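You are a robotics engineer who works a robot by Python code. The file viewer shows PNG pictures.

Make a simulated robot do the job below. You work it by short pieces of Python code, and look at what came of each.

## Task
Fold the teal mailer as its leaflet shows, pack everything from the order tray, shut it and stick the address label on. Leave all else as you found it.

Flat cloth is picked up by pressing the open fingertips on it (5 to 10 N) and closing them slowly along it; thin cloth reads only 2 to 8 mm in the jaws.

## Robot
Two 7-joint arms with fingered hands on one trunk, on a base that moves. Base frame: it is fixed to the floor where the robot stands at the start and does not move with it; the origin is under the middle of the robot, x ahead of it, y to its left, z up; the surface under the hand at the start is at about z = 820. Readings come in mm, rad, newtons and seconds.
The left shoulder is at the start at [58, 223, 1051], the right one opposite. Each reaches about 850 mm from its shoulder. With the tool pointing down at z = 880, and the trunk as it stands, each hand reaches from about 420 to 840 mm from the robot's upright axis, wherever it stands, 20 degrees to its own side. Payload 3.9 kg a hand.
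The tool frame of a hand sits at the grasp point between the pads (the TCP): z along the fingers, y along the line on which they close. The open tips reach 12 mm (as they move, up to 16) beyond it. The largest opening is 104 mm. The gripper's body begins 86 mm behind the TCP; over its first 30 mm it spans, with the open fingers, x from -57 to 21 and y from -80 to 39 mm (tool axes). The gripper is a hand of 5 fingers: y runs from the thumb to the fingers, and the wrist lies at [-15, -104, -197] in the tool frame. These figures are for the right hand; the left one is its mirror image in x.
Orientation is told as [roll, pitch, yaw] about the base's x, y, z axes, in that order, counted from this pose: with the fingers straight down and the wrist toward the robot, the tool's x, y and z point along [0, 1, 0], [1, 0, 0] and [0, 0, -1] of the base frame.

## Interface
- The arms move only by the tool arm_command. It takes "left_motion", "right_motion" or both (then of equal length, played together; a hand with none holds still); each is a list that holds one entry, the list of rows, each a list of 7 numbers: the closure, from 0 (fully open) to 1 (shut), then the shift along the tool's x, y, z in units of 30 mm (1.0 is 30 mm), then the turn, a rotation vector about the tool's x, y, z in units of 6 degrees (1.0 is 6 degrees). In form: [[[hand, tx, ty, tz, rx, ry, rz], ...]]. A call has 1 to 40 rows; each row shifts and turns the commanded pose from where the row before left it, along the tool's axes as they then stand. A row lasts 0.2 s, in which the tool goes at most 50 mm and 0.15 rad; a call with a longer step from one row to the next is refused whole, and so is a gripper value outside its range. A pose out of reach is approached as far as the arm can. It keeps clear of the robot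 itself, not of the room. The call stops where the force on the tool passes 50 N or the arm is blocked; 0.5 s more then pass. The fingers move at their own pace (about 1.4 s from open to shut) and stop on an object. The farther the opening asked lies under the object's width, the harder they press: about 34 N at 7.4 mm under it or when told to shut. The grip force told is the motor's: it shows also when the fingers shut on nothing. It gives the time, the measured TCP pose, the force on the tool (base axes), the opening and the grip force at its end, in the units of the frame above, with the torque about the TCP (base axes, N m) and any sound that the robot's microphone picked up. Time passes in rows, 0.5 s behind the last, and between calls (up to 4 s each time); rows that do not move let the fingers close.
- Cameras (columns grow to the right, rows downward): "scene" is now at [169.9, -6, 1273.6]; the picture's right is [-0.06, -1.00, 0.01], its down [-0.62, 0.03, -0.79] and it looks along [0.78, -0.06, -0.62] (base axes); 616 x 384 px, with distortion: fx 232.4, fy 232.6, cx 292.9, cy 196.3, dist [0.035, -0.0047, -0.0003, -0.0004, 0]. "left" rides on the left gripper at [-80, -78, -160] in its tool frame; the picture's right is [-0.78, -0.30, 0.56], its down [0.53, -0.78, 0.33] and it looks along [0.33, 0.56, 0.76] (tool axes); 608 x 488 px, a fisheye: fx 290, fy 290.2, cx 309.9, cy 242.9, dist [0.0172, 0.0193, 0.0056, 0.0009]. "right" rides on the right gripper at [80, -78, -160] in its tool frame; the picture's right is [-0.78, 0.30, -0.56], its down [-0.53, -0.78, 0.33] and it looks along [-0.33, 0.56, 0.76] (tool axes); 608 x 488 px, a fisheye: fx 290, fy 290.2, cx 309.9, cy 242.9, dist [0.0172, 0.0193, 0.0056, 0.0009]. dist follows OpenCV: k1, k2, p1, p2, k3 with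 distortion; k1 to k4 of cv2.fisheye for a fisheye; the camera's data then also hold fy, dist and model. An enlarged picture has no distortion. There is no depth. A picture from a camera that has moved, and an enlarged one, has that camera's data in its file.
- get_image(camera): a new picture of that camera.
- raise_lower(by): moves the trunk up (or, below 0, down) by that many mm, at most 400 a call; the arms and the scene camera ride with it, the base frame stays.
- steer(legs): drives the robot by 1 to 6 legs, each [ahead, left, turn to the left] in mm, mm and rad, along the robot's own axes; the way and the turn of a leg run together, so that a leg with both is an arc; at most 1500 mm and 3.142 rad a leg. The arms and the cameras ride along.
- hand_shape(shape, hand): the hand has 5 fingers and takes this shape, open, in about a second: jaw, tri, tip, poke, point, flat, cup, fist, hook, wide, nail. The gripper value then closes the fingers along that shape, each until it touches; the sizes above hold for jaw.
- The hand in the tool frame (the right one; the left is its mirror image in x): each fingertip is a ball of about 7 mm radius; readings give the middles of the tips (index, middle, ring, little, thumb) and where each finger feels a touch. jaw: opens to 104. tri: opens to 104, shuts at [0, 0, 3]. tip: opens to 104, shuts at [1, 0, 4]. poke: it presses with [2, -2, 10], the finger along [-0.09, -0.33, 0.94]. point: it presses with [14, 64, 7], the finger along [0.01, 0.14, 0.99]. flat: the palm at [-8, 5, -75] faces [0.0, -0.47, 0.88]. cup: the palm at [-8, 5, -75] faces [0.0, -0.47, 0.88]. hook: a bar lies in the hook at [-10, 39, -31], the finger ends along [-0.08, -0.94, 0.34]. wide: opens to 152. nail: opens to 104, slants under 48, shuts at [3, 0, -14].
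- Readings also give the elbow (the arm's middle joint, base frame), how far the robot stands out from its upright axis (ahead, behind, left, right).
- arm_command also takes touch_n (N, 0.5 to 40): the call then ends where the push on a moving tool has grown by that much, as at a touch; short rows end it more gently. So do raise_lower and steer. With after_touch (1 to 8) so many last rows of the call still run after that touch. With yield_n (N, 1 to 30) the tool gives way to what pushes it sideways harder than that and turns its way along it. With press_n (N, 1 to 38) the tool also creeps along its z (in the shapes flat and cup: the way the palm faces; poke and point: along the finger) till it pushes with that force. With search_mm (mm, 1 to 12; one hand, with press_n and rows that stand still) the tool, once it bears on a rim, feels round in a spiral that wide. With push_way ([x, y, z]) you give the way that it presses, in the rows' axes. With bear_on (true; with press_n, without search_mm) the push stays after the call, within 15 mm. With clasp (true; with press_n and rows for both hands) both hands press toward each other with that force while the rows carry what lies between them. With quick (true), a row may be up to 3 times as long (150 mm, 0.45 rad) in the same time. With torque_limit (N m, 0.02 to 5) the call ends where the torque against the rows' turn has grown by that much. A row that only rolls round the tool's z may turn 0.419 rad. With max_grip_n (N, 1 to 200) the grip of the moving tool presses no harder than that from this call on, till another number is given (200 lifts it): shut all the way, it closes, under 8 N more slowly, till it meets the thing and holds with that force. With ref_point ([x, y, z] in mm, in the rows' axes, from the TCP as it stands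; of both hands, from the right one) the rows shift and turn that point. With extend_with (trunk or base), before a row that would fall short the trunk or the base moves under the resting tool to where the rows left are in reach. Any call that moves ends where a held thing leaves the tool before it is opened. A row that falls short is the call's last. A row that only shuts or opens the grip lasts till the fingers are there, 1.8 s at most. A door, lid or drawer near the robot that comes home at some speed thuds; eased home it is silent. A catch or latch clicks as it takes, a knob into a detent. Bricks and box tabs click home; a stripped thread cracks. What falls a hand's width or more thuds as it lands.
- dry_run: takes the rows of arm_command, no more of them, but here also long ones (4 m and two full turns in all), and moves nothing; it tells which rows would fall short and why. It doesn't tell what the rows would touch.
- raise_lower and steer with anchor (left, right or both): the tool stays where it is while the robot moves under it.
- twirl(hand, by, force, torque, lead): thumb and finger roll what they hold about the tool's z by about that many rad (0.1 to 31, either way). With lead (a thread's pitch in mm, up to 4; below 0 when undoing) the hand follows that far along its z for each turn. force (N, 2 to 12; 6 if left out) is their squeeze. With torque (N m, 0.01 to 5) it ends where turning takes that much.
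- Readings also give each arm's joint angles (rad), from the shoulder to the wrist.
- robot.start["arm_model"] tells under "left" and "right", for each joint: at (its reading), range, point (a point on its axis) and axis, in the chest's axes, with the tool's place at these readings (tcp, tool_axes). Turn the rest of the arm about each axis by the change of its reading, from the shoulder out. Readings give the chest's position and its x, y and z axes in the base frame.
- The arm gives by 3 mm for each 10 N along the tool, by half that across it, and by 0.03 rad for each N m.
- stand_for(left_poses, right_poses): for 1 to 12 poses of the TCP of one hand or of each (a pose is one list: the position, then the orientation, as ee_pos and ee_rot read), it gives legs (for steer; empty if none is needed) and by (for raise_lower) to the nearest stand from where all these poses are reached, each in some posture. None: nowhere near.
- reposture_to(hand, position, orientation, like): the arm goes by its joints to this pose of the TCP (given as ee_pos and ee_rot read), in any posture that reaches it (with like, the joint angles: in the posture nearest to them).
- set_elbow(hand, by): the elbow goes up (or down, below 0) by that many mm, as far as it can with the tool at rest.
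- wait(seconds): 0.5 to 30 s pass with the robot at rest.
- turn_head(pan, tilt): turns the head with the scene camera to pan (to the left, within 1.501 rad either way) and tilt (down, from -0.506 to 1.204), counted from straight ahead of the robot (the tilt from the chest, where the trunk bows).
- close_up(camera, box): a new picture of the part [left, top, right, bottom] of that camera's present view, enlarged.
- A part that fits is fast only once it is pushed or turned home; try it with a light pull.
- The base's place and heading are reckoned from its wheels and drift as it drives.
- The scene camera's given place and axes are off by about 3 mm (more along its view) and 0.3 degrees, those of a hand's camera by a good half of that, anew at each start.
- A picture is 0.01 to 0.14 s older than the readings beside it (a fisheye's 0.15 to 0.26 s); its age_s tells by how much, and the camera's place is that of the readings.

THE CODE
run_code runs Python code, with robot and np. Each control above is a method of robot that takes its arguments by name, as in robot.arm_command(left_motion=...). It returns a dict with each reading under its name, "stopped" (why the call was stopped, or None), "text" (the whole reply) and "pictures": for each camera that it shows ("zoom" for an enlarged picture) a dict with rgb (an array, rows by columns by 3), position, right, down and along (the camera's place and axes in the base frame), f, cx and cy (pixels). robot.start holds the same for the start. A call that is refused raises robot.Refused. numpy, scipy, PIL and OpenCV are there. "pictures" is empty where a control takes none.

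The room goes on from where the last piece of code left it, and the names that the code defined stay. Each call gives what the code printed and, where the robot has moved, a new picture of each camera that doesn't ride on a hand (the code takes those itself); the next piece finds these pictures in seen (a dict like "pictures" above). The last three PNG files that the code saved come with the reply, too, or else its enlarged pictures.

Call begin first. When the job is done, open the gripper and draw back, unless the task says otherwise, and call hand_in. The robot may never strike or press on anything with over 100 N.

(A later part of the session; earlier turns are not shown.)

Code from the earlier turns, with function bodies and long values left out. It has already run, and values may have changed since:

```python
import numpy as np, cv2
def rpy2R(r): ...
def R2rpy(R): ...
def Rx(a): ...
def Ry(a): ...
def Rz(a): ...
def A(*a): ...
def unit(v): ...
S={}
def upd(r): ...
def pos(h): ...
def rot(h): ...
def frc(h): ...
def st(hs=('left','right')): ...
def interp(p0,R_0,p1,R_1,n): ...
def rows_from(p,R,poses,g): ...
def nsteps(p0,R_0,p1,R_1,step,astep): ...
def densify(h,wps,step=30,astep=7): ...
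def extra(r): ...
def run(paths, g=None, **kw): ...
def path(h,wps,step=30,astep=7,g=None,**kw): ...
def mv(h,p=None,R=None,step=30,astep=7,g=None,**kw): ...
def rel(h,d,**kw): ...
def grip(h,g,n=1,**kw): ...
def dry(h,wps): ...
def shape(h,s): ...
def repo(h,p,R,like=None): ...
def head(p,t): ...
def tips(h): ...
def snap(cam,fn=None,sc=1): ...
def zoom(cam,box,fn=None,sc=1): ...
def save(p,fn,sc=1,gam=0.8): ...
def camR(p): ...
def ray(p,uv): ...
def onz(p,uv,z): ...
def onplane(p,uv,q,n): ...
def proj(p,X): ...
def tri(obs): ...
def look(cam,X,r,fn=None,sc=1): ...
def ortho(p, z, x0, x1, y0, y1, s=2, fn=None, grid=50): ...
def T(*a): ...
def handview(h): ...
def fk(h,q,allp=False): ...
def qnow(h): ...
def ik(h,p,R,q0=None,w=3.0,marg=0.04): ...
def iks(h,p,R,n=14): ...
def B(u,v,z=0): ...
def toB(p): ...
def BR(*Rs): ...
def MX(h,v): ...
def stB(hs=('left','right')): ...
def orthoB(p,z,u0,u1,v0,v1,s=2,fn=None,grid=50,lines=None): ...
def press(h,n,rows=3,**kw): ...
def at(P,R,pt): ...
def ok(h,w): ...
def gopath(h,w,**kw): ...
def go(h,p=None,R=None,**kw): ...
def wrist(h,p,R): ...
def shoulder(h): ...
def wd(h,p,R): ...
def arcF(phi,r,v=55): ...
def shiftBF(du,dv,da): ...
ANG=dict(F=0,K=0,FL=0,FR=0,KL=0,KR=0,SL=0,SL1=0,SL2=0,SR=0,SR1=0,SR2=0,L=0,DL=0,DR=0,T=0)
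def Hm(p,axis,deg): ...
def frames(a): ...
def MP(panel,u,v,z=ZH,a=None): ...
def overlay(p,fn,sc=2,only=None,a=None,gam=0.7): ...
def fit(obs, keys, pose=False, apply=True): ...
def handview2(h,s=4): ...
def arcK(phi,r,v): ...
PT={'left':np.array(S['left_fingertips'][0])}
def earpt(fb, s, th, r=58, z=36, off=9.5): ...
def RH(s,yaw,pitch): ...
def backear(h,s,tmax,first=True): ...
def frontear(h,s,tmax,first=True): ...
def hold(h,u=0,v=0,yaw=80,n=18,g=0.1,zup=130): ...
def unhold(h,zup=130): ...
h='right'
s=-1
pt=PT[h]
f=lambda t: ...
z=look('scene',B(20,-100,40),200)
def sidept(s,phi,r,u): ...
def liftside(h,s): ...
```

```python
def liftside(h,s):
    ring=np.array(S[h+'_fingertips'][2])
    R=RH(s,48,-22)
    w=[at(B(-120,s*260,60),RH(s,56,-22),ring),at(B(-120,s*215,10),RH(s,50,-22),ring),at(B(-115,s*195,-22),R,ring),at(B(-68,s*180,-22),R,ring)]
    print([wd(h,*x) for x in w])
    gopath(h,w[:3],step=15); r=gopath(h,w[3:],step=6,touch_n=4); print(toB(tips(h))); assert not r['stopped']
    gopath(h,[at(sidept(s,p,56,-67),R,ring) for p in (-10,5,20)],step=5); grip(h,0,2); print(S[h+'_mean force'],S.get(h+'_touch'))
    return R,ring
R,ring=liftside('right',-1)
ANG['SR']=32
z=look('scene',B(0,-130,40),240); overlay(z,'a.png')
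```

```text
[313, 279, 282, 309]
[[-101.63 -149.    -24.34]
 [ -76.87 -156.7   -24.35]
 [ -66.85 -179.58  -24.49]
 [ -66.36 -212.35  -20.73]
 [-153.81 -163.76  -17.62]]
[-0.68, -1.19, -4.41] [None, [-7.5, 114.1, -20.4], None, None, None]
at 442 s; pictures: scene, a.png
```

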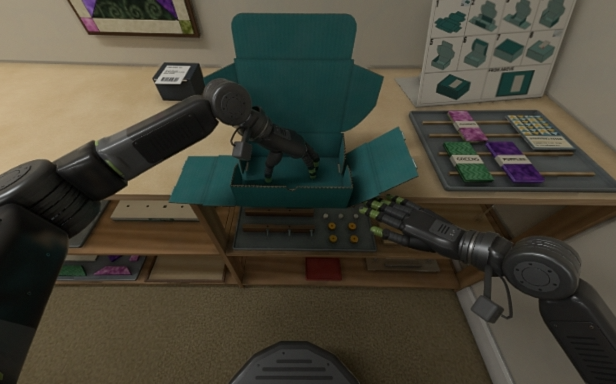

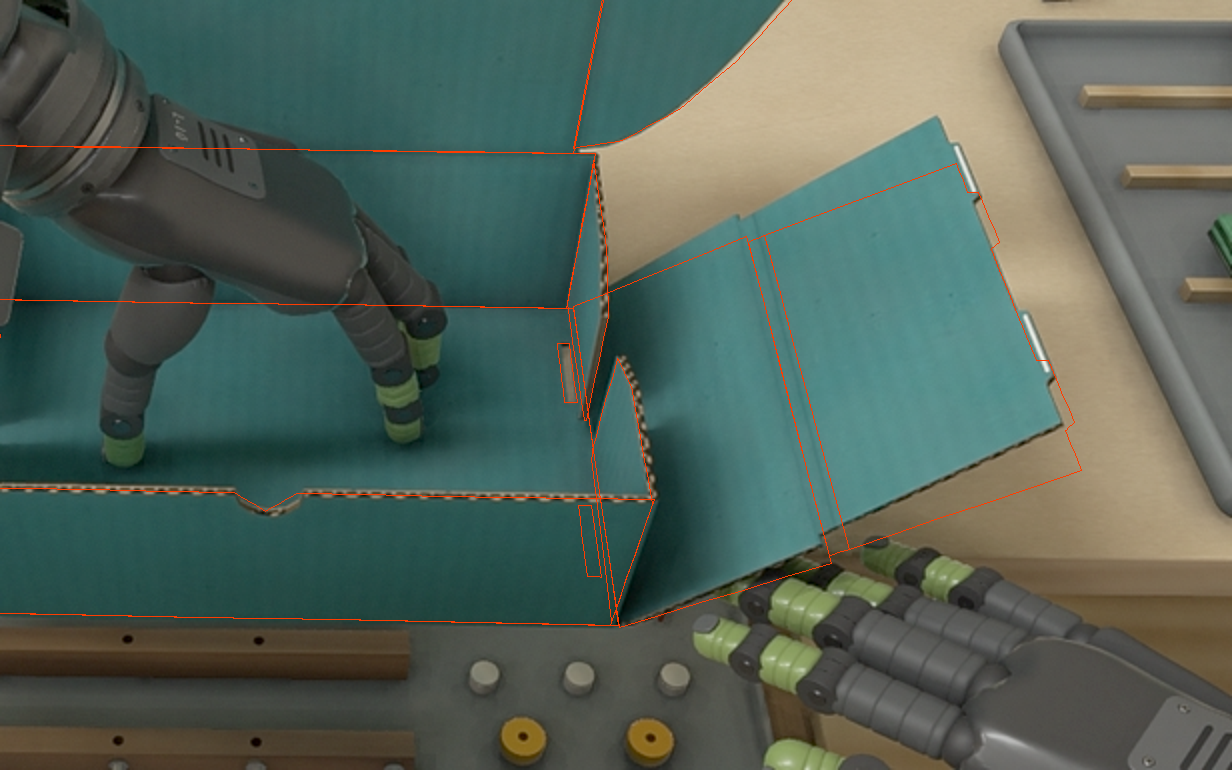

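```python
def raiseside(h,s,R):
    mid=np.array(S[h+'_fingertips'][1]); R2=RH(s,85,-18)
    w=[at(sidept(s,33,45,-70),R,mid),at(sidept(s,34,55,-45),RH(s,62,-20),mid),at(sidept(s,35,57,-5),R2,mid)]
    gopath(h,w,step=7); grip(h,0,2); print(S[h+'_mean force'],S.get(h+'_touch'))
    for p in (50,65,75):
        r=gopath(h,[at(sidept(s,p,58,-5),R2,mid)],step=5,touch_n=6); grip(h,0,2); print(p,S[h+'_mean force'],S.get(h+'_touch'))
    return R2,mid
R2,mid=raiseside('right',-1,R)
ANG['SR']=85
z=look('scene',B(0,-130,70),240); overlay(z,'a.png')
pl=snap('left'); overlay(pl,'l.png')
```

```text
[-0.68, -1.55, -1.13] [None, [-6.5, 113.7, -19.6], None, None, None]
50 [0.32, -1.91, -0.3] [None, [-6.0, 113.7, -17.2], None, None, None]
65 [-0.38, -1.5, -1.12] [None, [-7.2, 114.2, -19.3], None, None, None]
75 [0.06, -1.65, 0.5] [None, [-7.3, 115.5, -19.7], None, None, None]
at 453 s; pictures: scene, a.png, l.png
```

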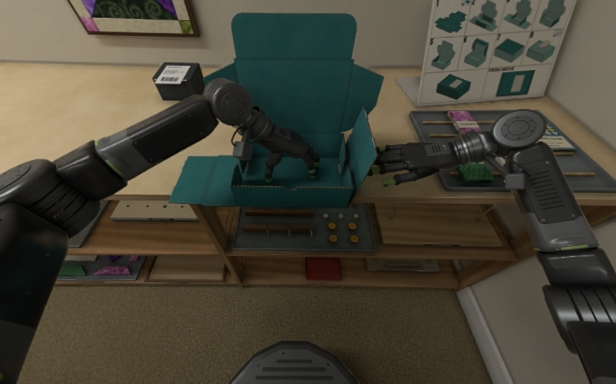

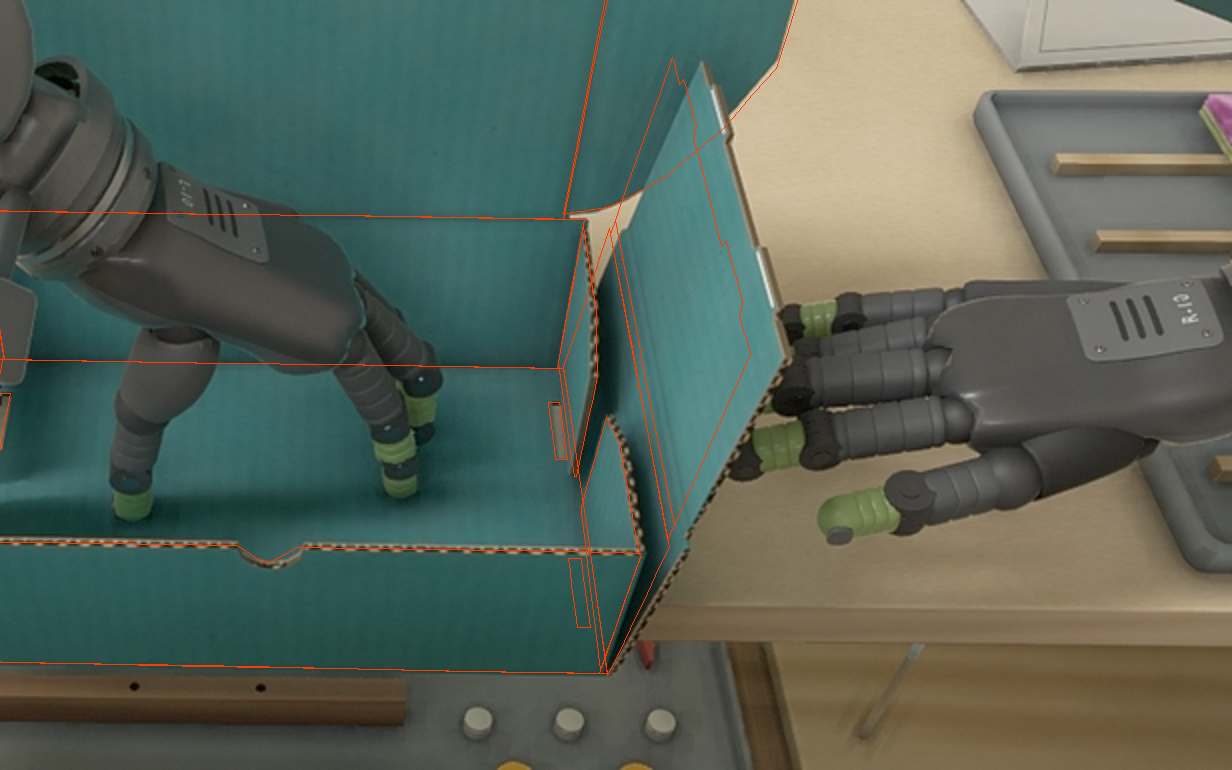

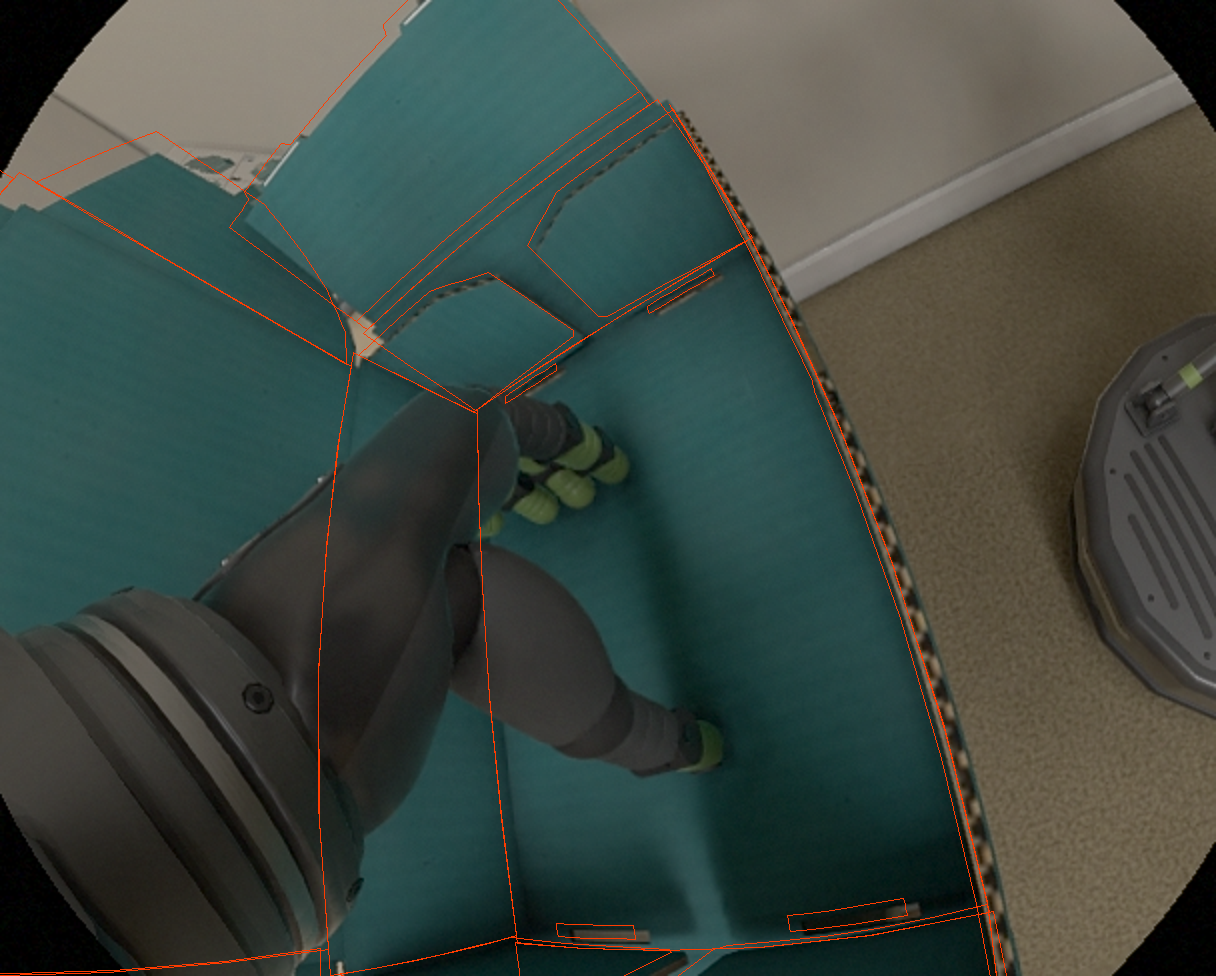

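```python
r=gopath('right',[at(sidept(-1,86,58,-5),R2,mid)],step=3,touch_n=3); grip('right',0,3); print(S['right_mean force'],toB(tips('right'))[1])
ANG['SR']=90
z=look('scene',B(0,-130,70),240); overlay(z,'a0.png')
gopath('right',[at(sidept(-1,60,58,-5),R2,mid),at(B(-5,-190,40),R2,mid),at(B(-10,-260,60),R2,mid)],step=8)
ANG['SR']=58
z=look('scene',B(0,-130,70),240); overlay(z,'a.png')
```

```text
[-0.77, -3.28, -0.67] [  -7.06 -131.17   57.75]
at 460 s; pictures: scene, a0.png, a.png
```

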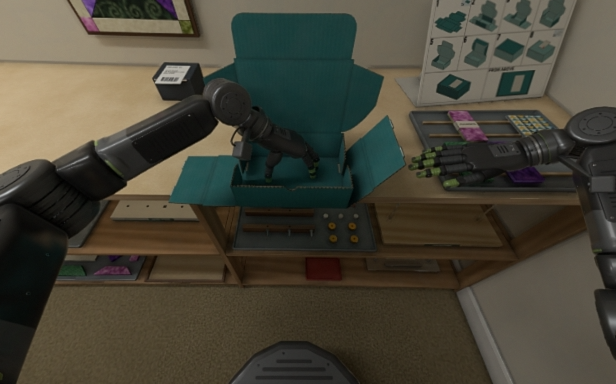

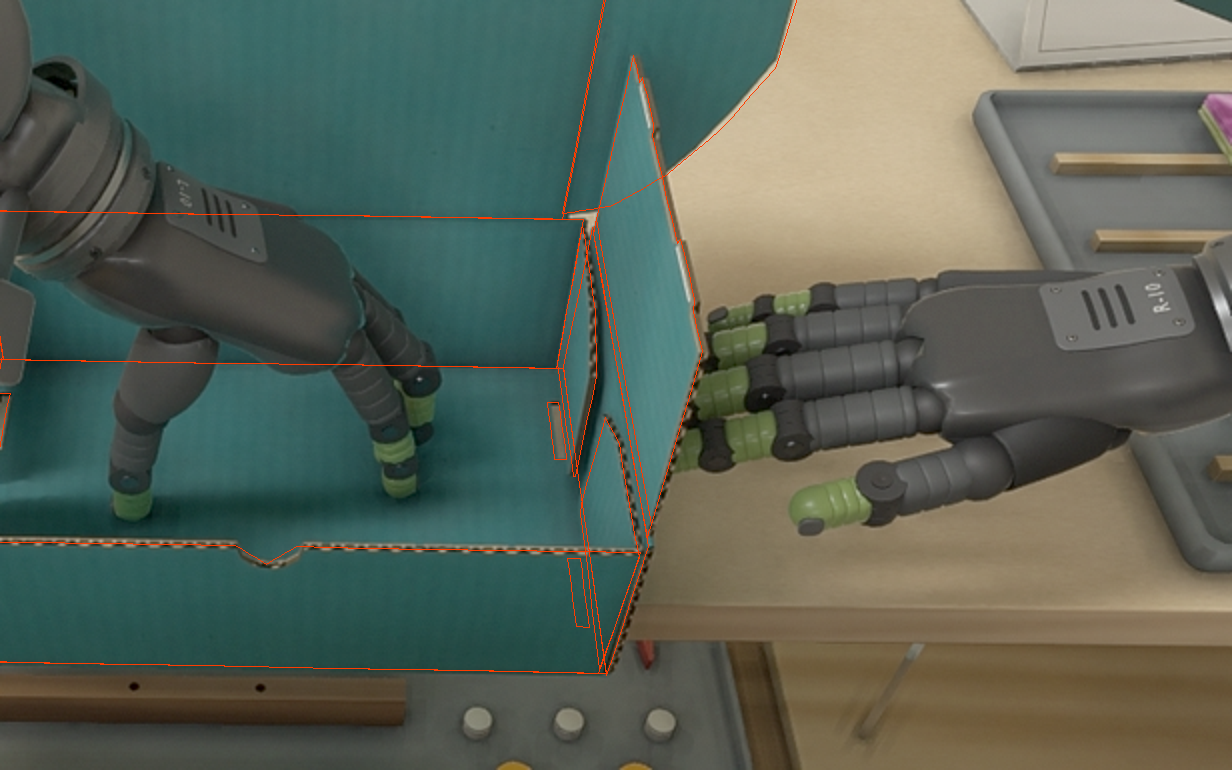

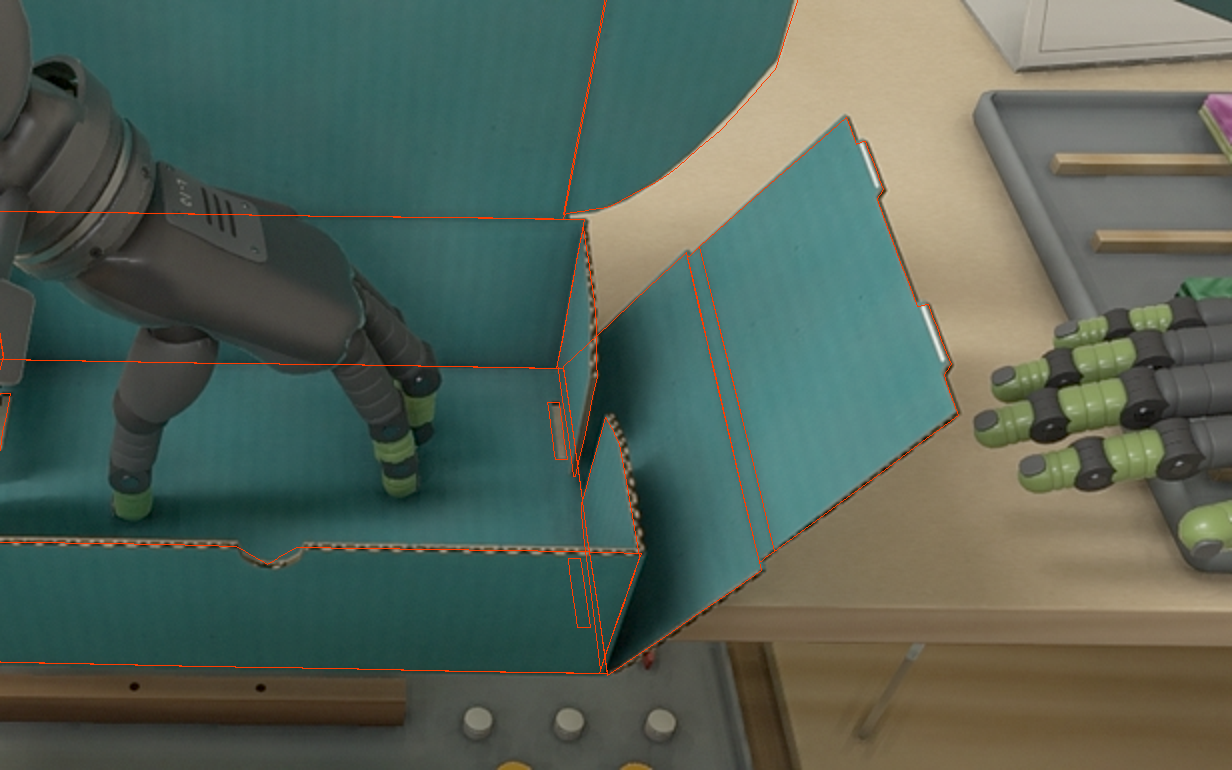

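```python
unhold('left',130)
gopath('left',[(B(-20,200,150),RH(1,70,0)),(B(-40,300,130),RH(1,70,-15))],step=20)
gopath('right',[(B(-20,-340,120),RH(-1,75,-10)),(B(-20,-320,200),RH(-1,75,0))],step=20)
shape('right','jaw'); grip('right',0.3)
go('right',B(-15,-40,185),RH(-1,78,0),step=20)
hold('right',-5,-35,yaw=78,n=22,g=0.3,zup=150)
print(S['right_elbow'])
pl=snap('left'); overlay(pl,'l.png')
pr=snap('right'); overlay(pr,'r.png')
z=look('scene',B(0,0,90),330); overlay(z,'a.png')
```

```text
right tcpB [ -3.5 -34.2  14. ] FB [-2.4 -1.9 22.4] w 71.9 g 0.0 q [ 1.28  0.45 -0.95  1.57  1.38 -1.34 -0.42] stop None
[292.3, -523.1, 928.7]
at 481 s; pictures: scene, l.png, r.png, a.png
```

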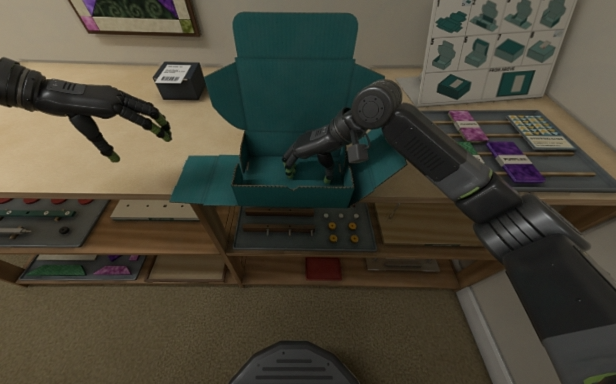

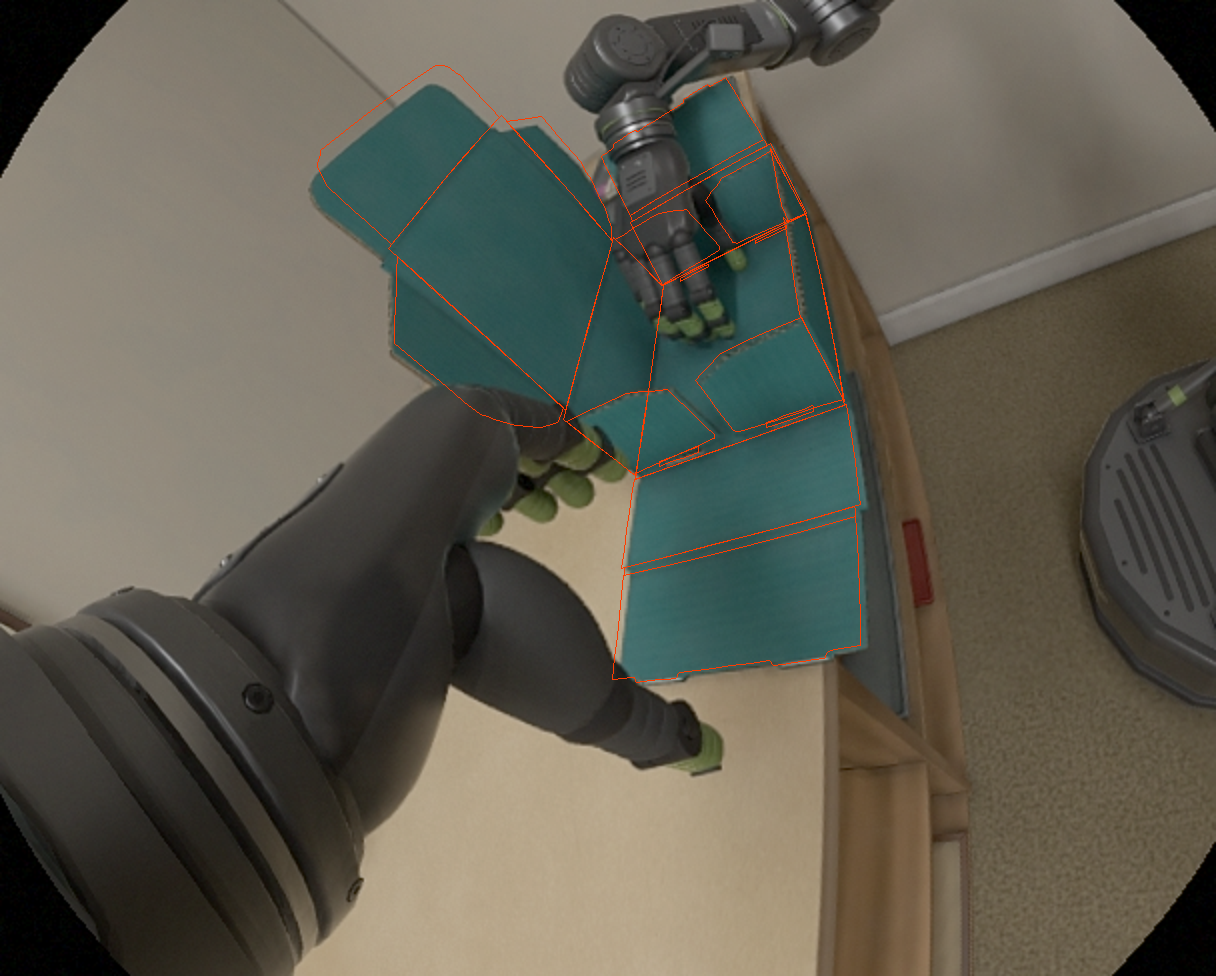

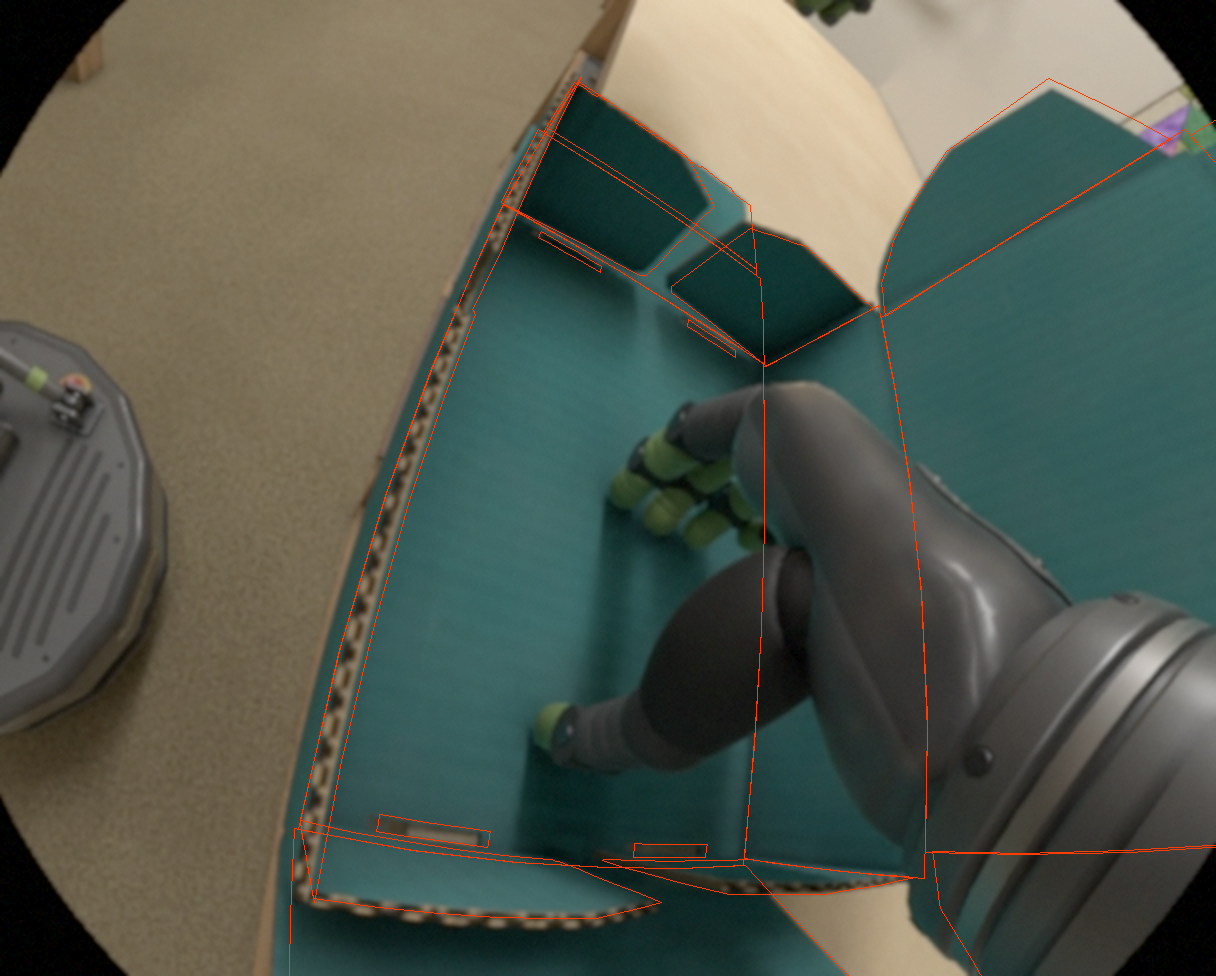

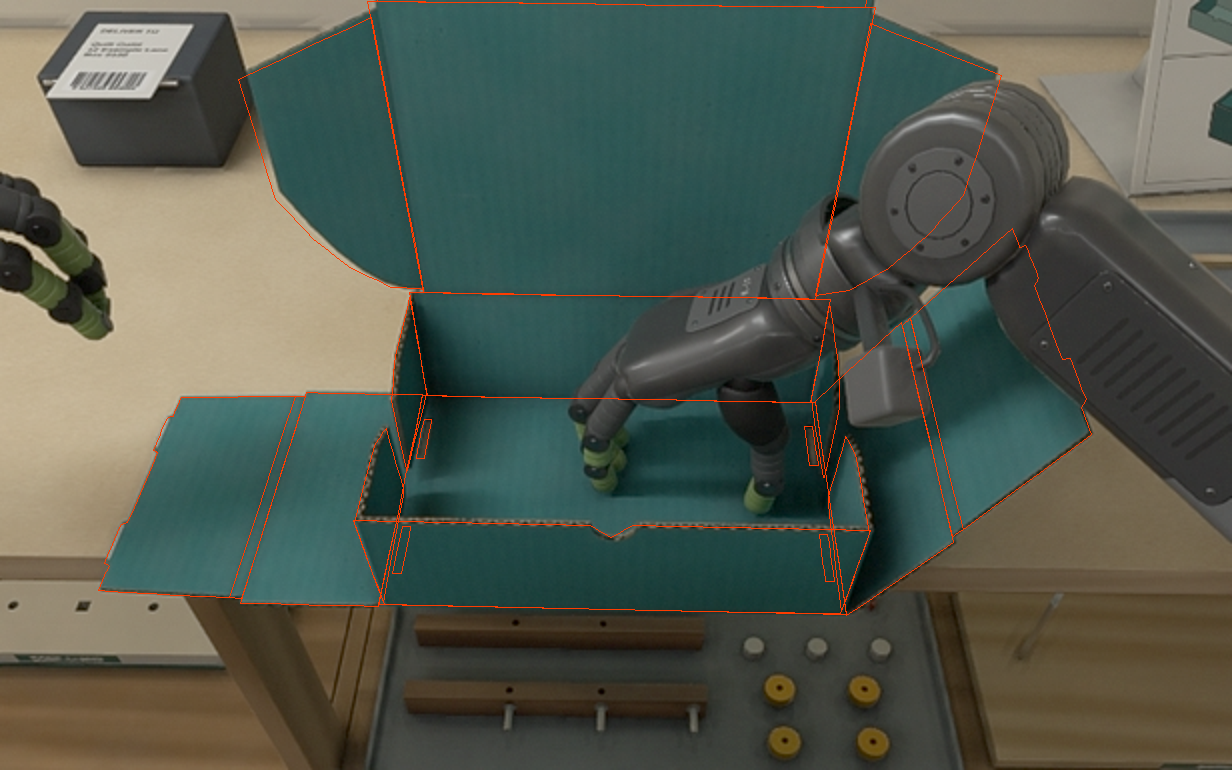

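```python
ANG['L']=2.5; ANG['DL']=14
shape('left','flat'); grip('left',0,2); mid=np.array(S['left_fingertips'][1]); R=RH(1,35,-10)
w=[at(B(30,200,170),RH(1,50,-10),mid),at(B(55,166,170),R,mid)]
print([wd('left',*x) for x in w])
gopath('left',w,step=15); gopath('left',[at(B(96,166,170),R,mid)],step=4); grip('left',0,2); print(S['left_mean force'],S.get('left_touch'))
gopath('left',[at(B(55,166,170),R,mid)],step=6)
gopath('left',[at(B(-20,260,150),RH(1,60,-15),mid),at(B(-80,300,110),RH(1,65,-20),mid)],step=15)
ANG['DL']=5
pr=snap('right'); overlay(pr,'r.png')
R,ring=liftside('left',1)
ANG['SL']=45
z=look('scene',B(0,110,70),240); overlay(z,'a.png')
```

```text
[417, 374]
[-0.33, 0.44, -0.97] [None, [13.9, 113.7, -18.7], [30.1, 104.9, -23.7], None, None]
[341, 304, 305, 330]
[[ -99.25  152.56  -20.99]
 [ -74.28  158.9   -24.06]
 [ -65.49  179.92  -22.38]
 [ -66.06  214.93  -19.75]
 [-151.5   167.53  -16.2 ]]
[-0.88, 1.75, -4.43] [None, [7.9, 114.8, -19.9], None, None, None]
at 503 s; pictures: scene, r.png, a.png
```

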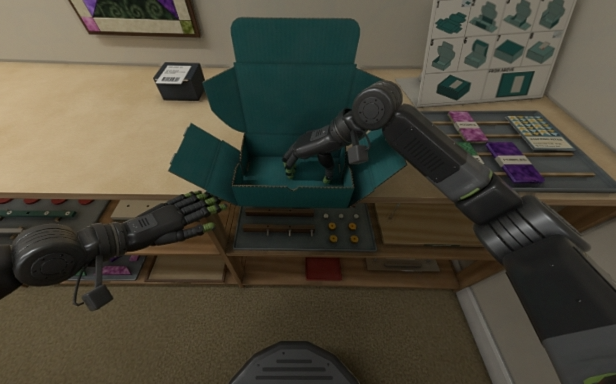

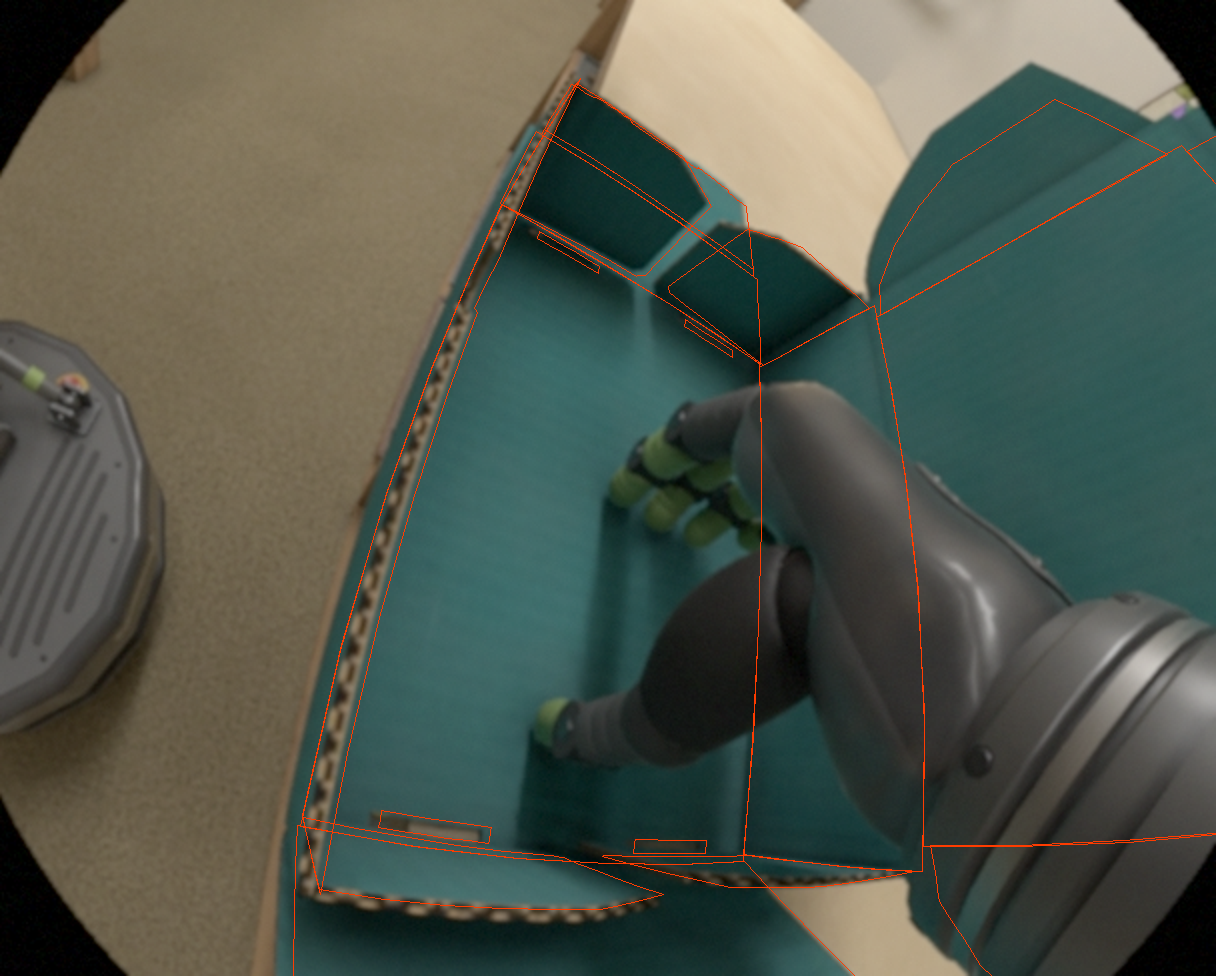

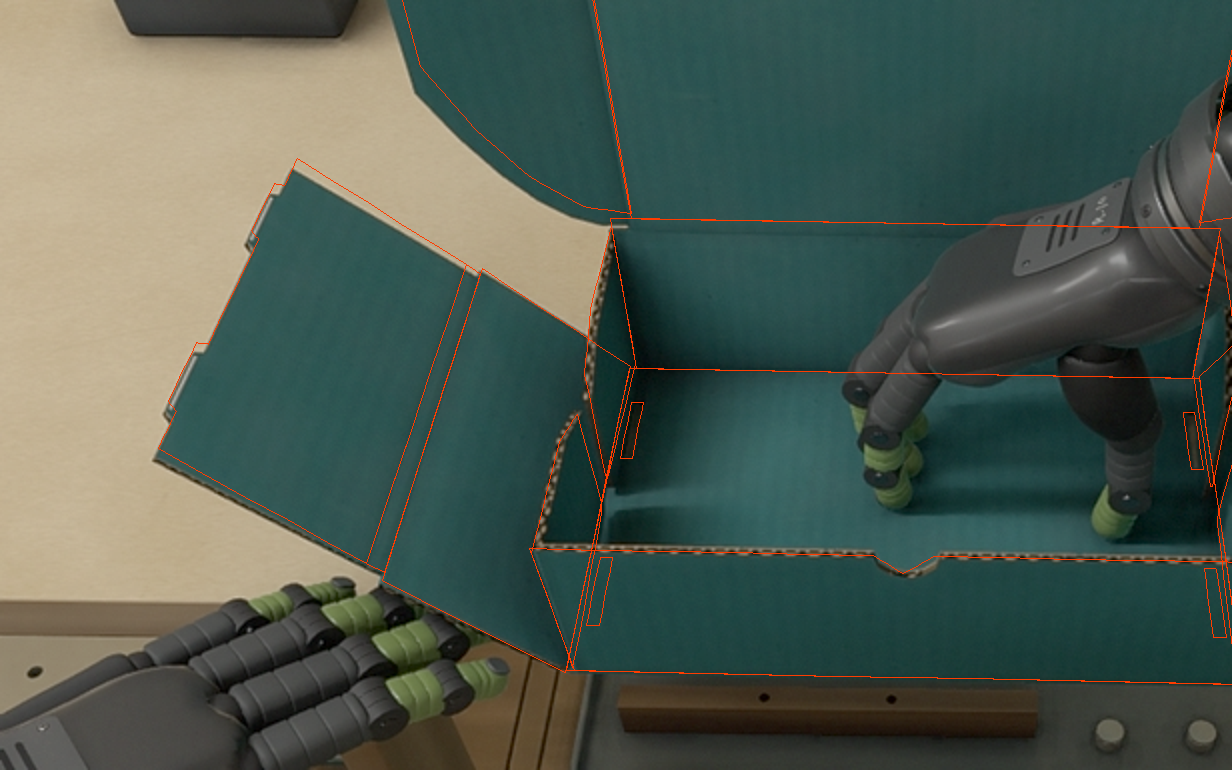

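```python
pl=snap('left'); overlay(pl,'l.png')
pr=snap('right'); overlay(pr,'r.png')
z=look('scene',B(30,60,130),330); overlay(z,'a.png')
```

```text
at 503 s; pictures: l.png, r.png, a.png
```

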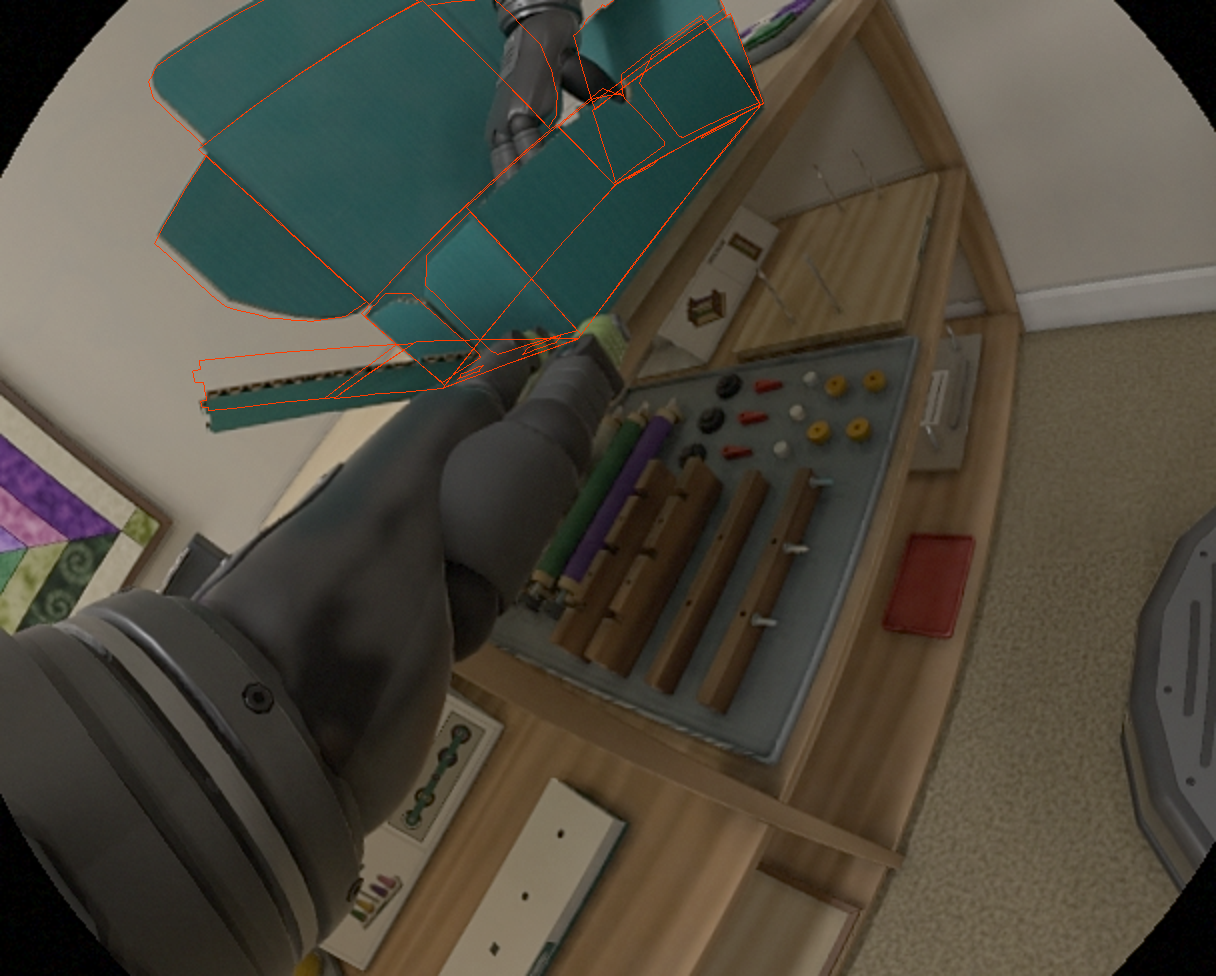

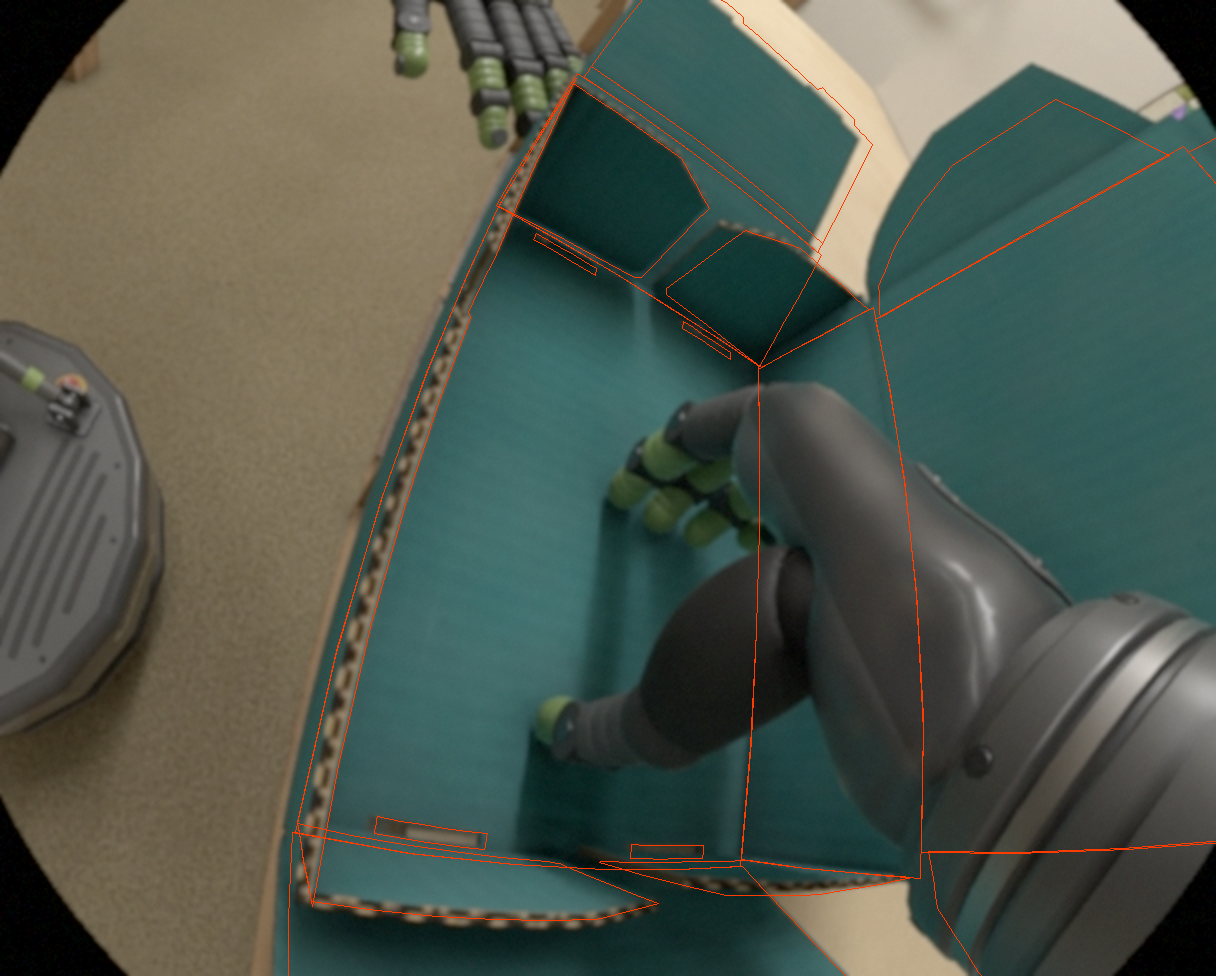

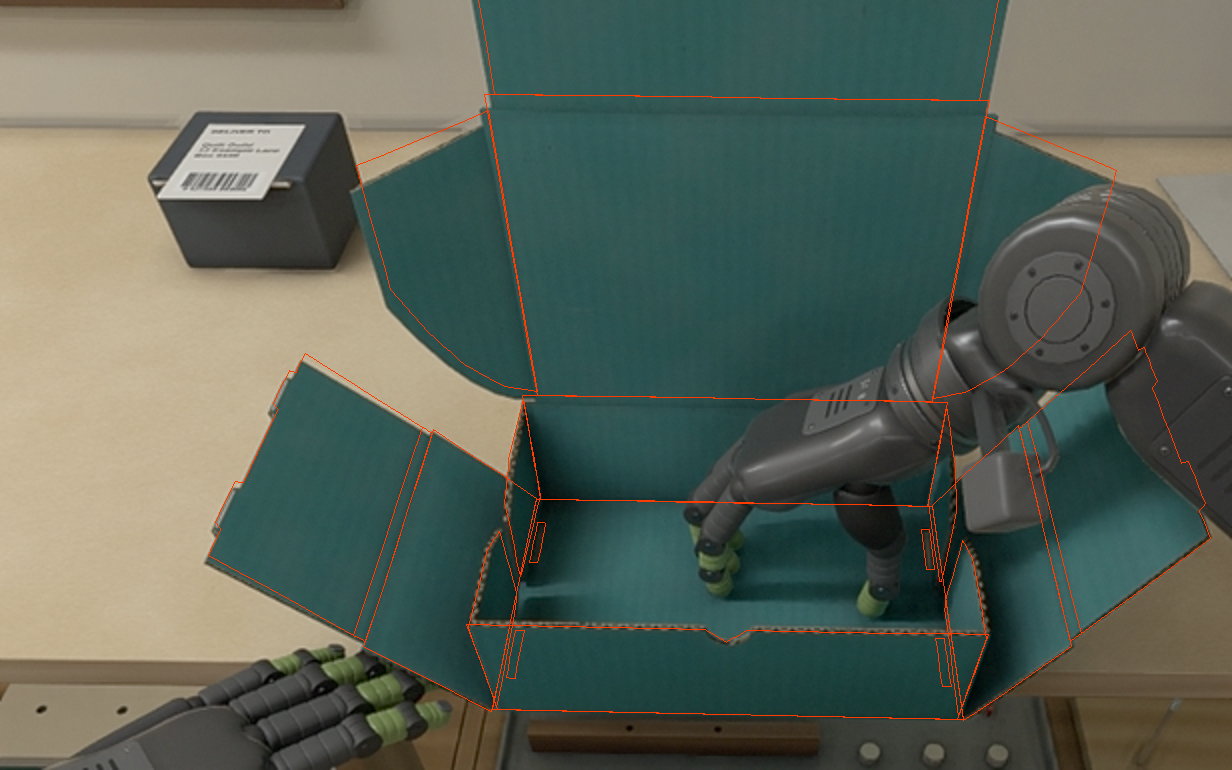

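```python
fit([(z,2,'DL',(290,181.5),(352,192)),(z,2,'DL',(227,181.5),(386,306)),(z,2,'L',(320,115),(481,110)),(z,2,'L',(320,-115),(997,116)),(z,2,'K',(158.5,123.5),(523,401)),(pr,2,'DL',(290,181.5),(1031,63)),(pr,2,'DL',(227,181.5),(934,132)),(pr,2,'KL',(139.5,200),(719,222)),(pl,2,'DL',(290,181.5),(158,235))],['K','L','DL','KL'])
for k,uv in [('DL',(227,181.5)),('DL',(201,168)),('DL',(180,152)),('DL',(240,127)),('DR',(227,-181.5)),('DR',(240,-127))]: print(k,toB(MP(k,*uv)))
```

```text
{'K': 92.4, 'L': -1.9, 'DL': 12.2, 'KL': 82.8} res [-6. -2. -2.  6. -3. -0. -2. -0. -3.  4.  3.  2. -3.  8.  2.  0. -6. -8.]
DL [ 64.57 179.98 145.81]
DL [ 67.65 166.79 119.84]
DL [ 71.21 151.15  98.87]
DL [ 75.99 126.72 158.91]
DR [  78.75 -181.5   145.93]
DR [  78.64 -127.    158.93]
at 503 s; pictures: none, as the robot has not moved
```

```python
h='left'; s=1
mid=np.array(S[h+'_fingertips'][1]); R2=RH(s,85,-18)
w=[at(sidept(s,33,45,-70),R,mid),at(sidept(s,34,55,-45),RH(s,62,-20),mid),at(sidept(s,35,57,-5),R2,mid),at(sidept(s,52,57,-5),R2,mid)]
gopath(h,w,step=7); grip(h,0,2)
gopath(h,[at(sidept(s,25,57,-5),R2,mid),at(B(-5,215,20),R2,mid),at(B(-5,300,30),R2,mid),at(B(-10,330,150),RH(1,70,-15),mid)],step=10)
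shape('left','point'); pt=PT['left']; R=RH(1,40,-25)
w=[at(B(20,220,175),RH(1,50,-25),pt),at(B(45,160,175),R,pt)]
print([wd('left',*x) for x in w])
gopath('left',w,step=15); gopath('left',[at(B(100,160,175),R,pt)],step=4); grip('left',0,2); print(S['left_mean force'],S.get('left_touch'))
pr=snap('right'); overlay(pr,'r0.png')
gopath('left',[at(B(55,160,175),R,pt)],step=2.5)
ANG['K']=85;ANG['L']=0;ANG['DL']=5;ANG['KL']=88;ANG['SL']=30
pr=snap('right'); overlay(pr,'r.png')
z=look('scene',B(30,60,130),330); overlay(z,'a.png')
```

```text
[436, 395]
[-0.25, 0.08, -0.34] [None, [7.4, 115.1, -21.6], None, None, None]
at 529 s; pictures: scene, r0.png, r.png, a.png
```

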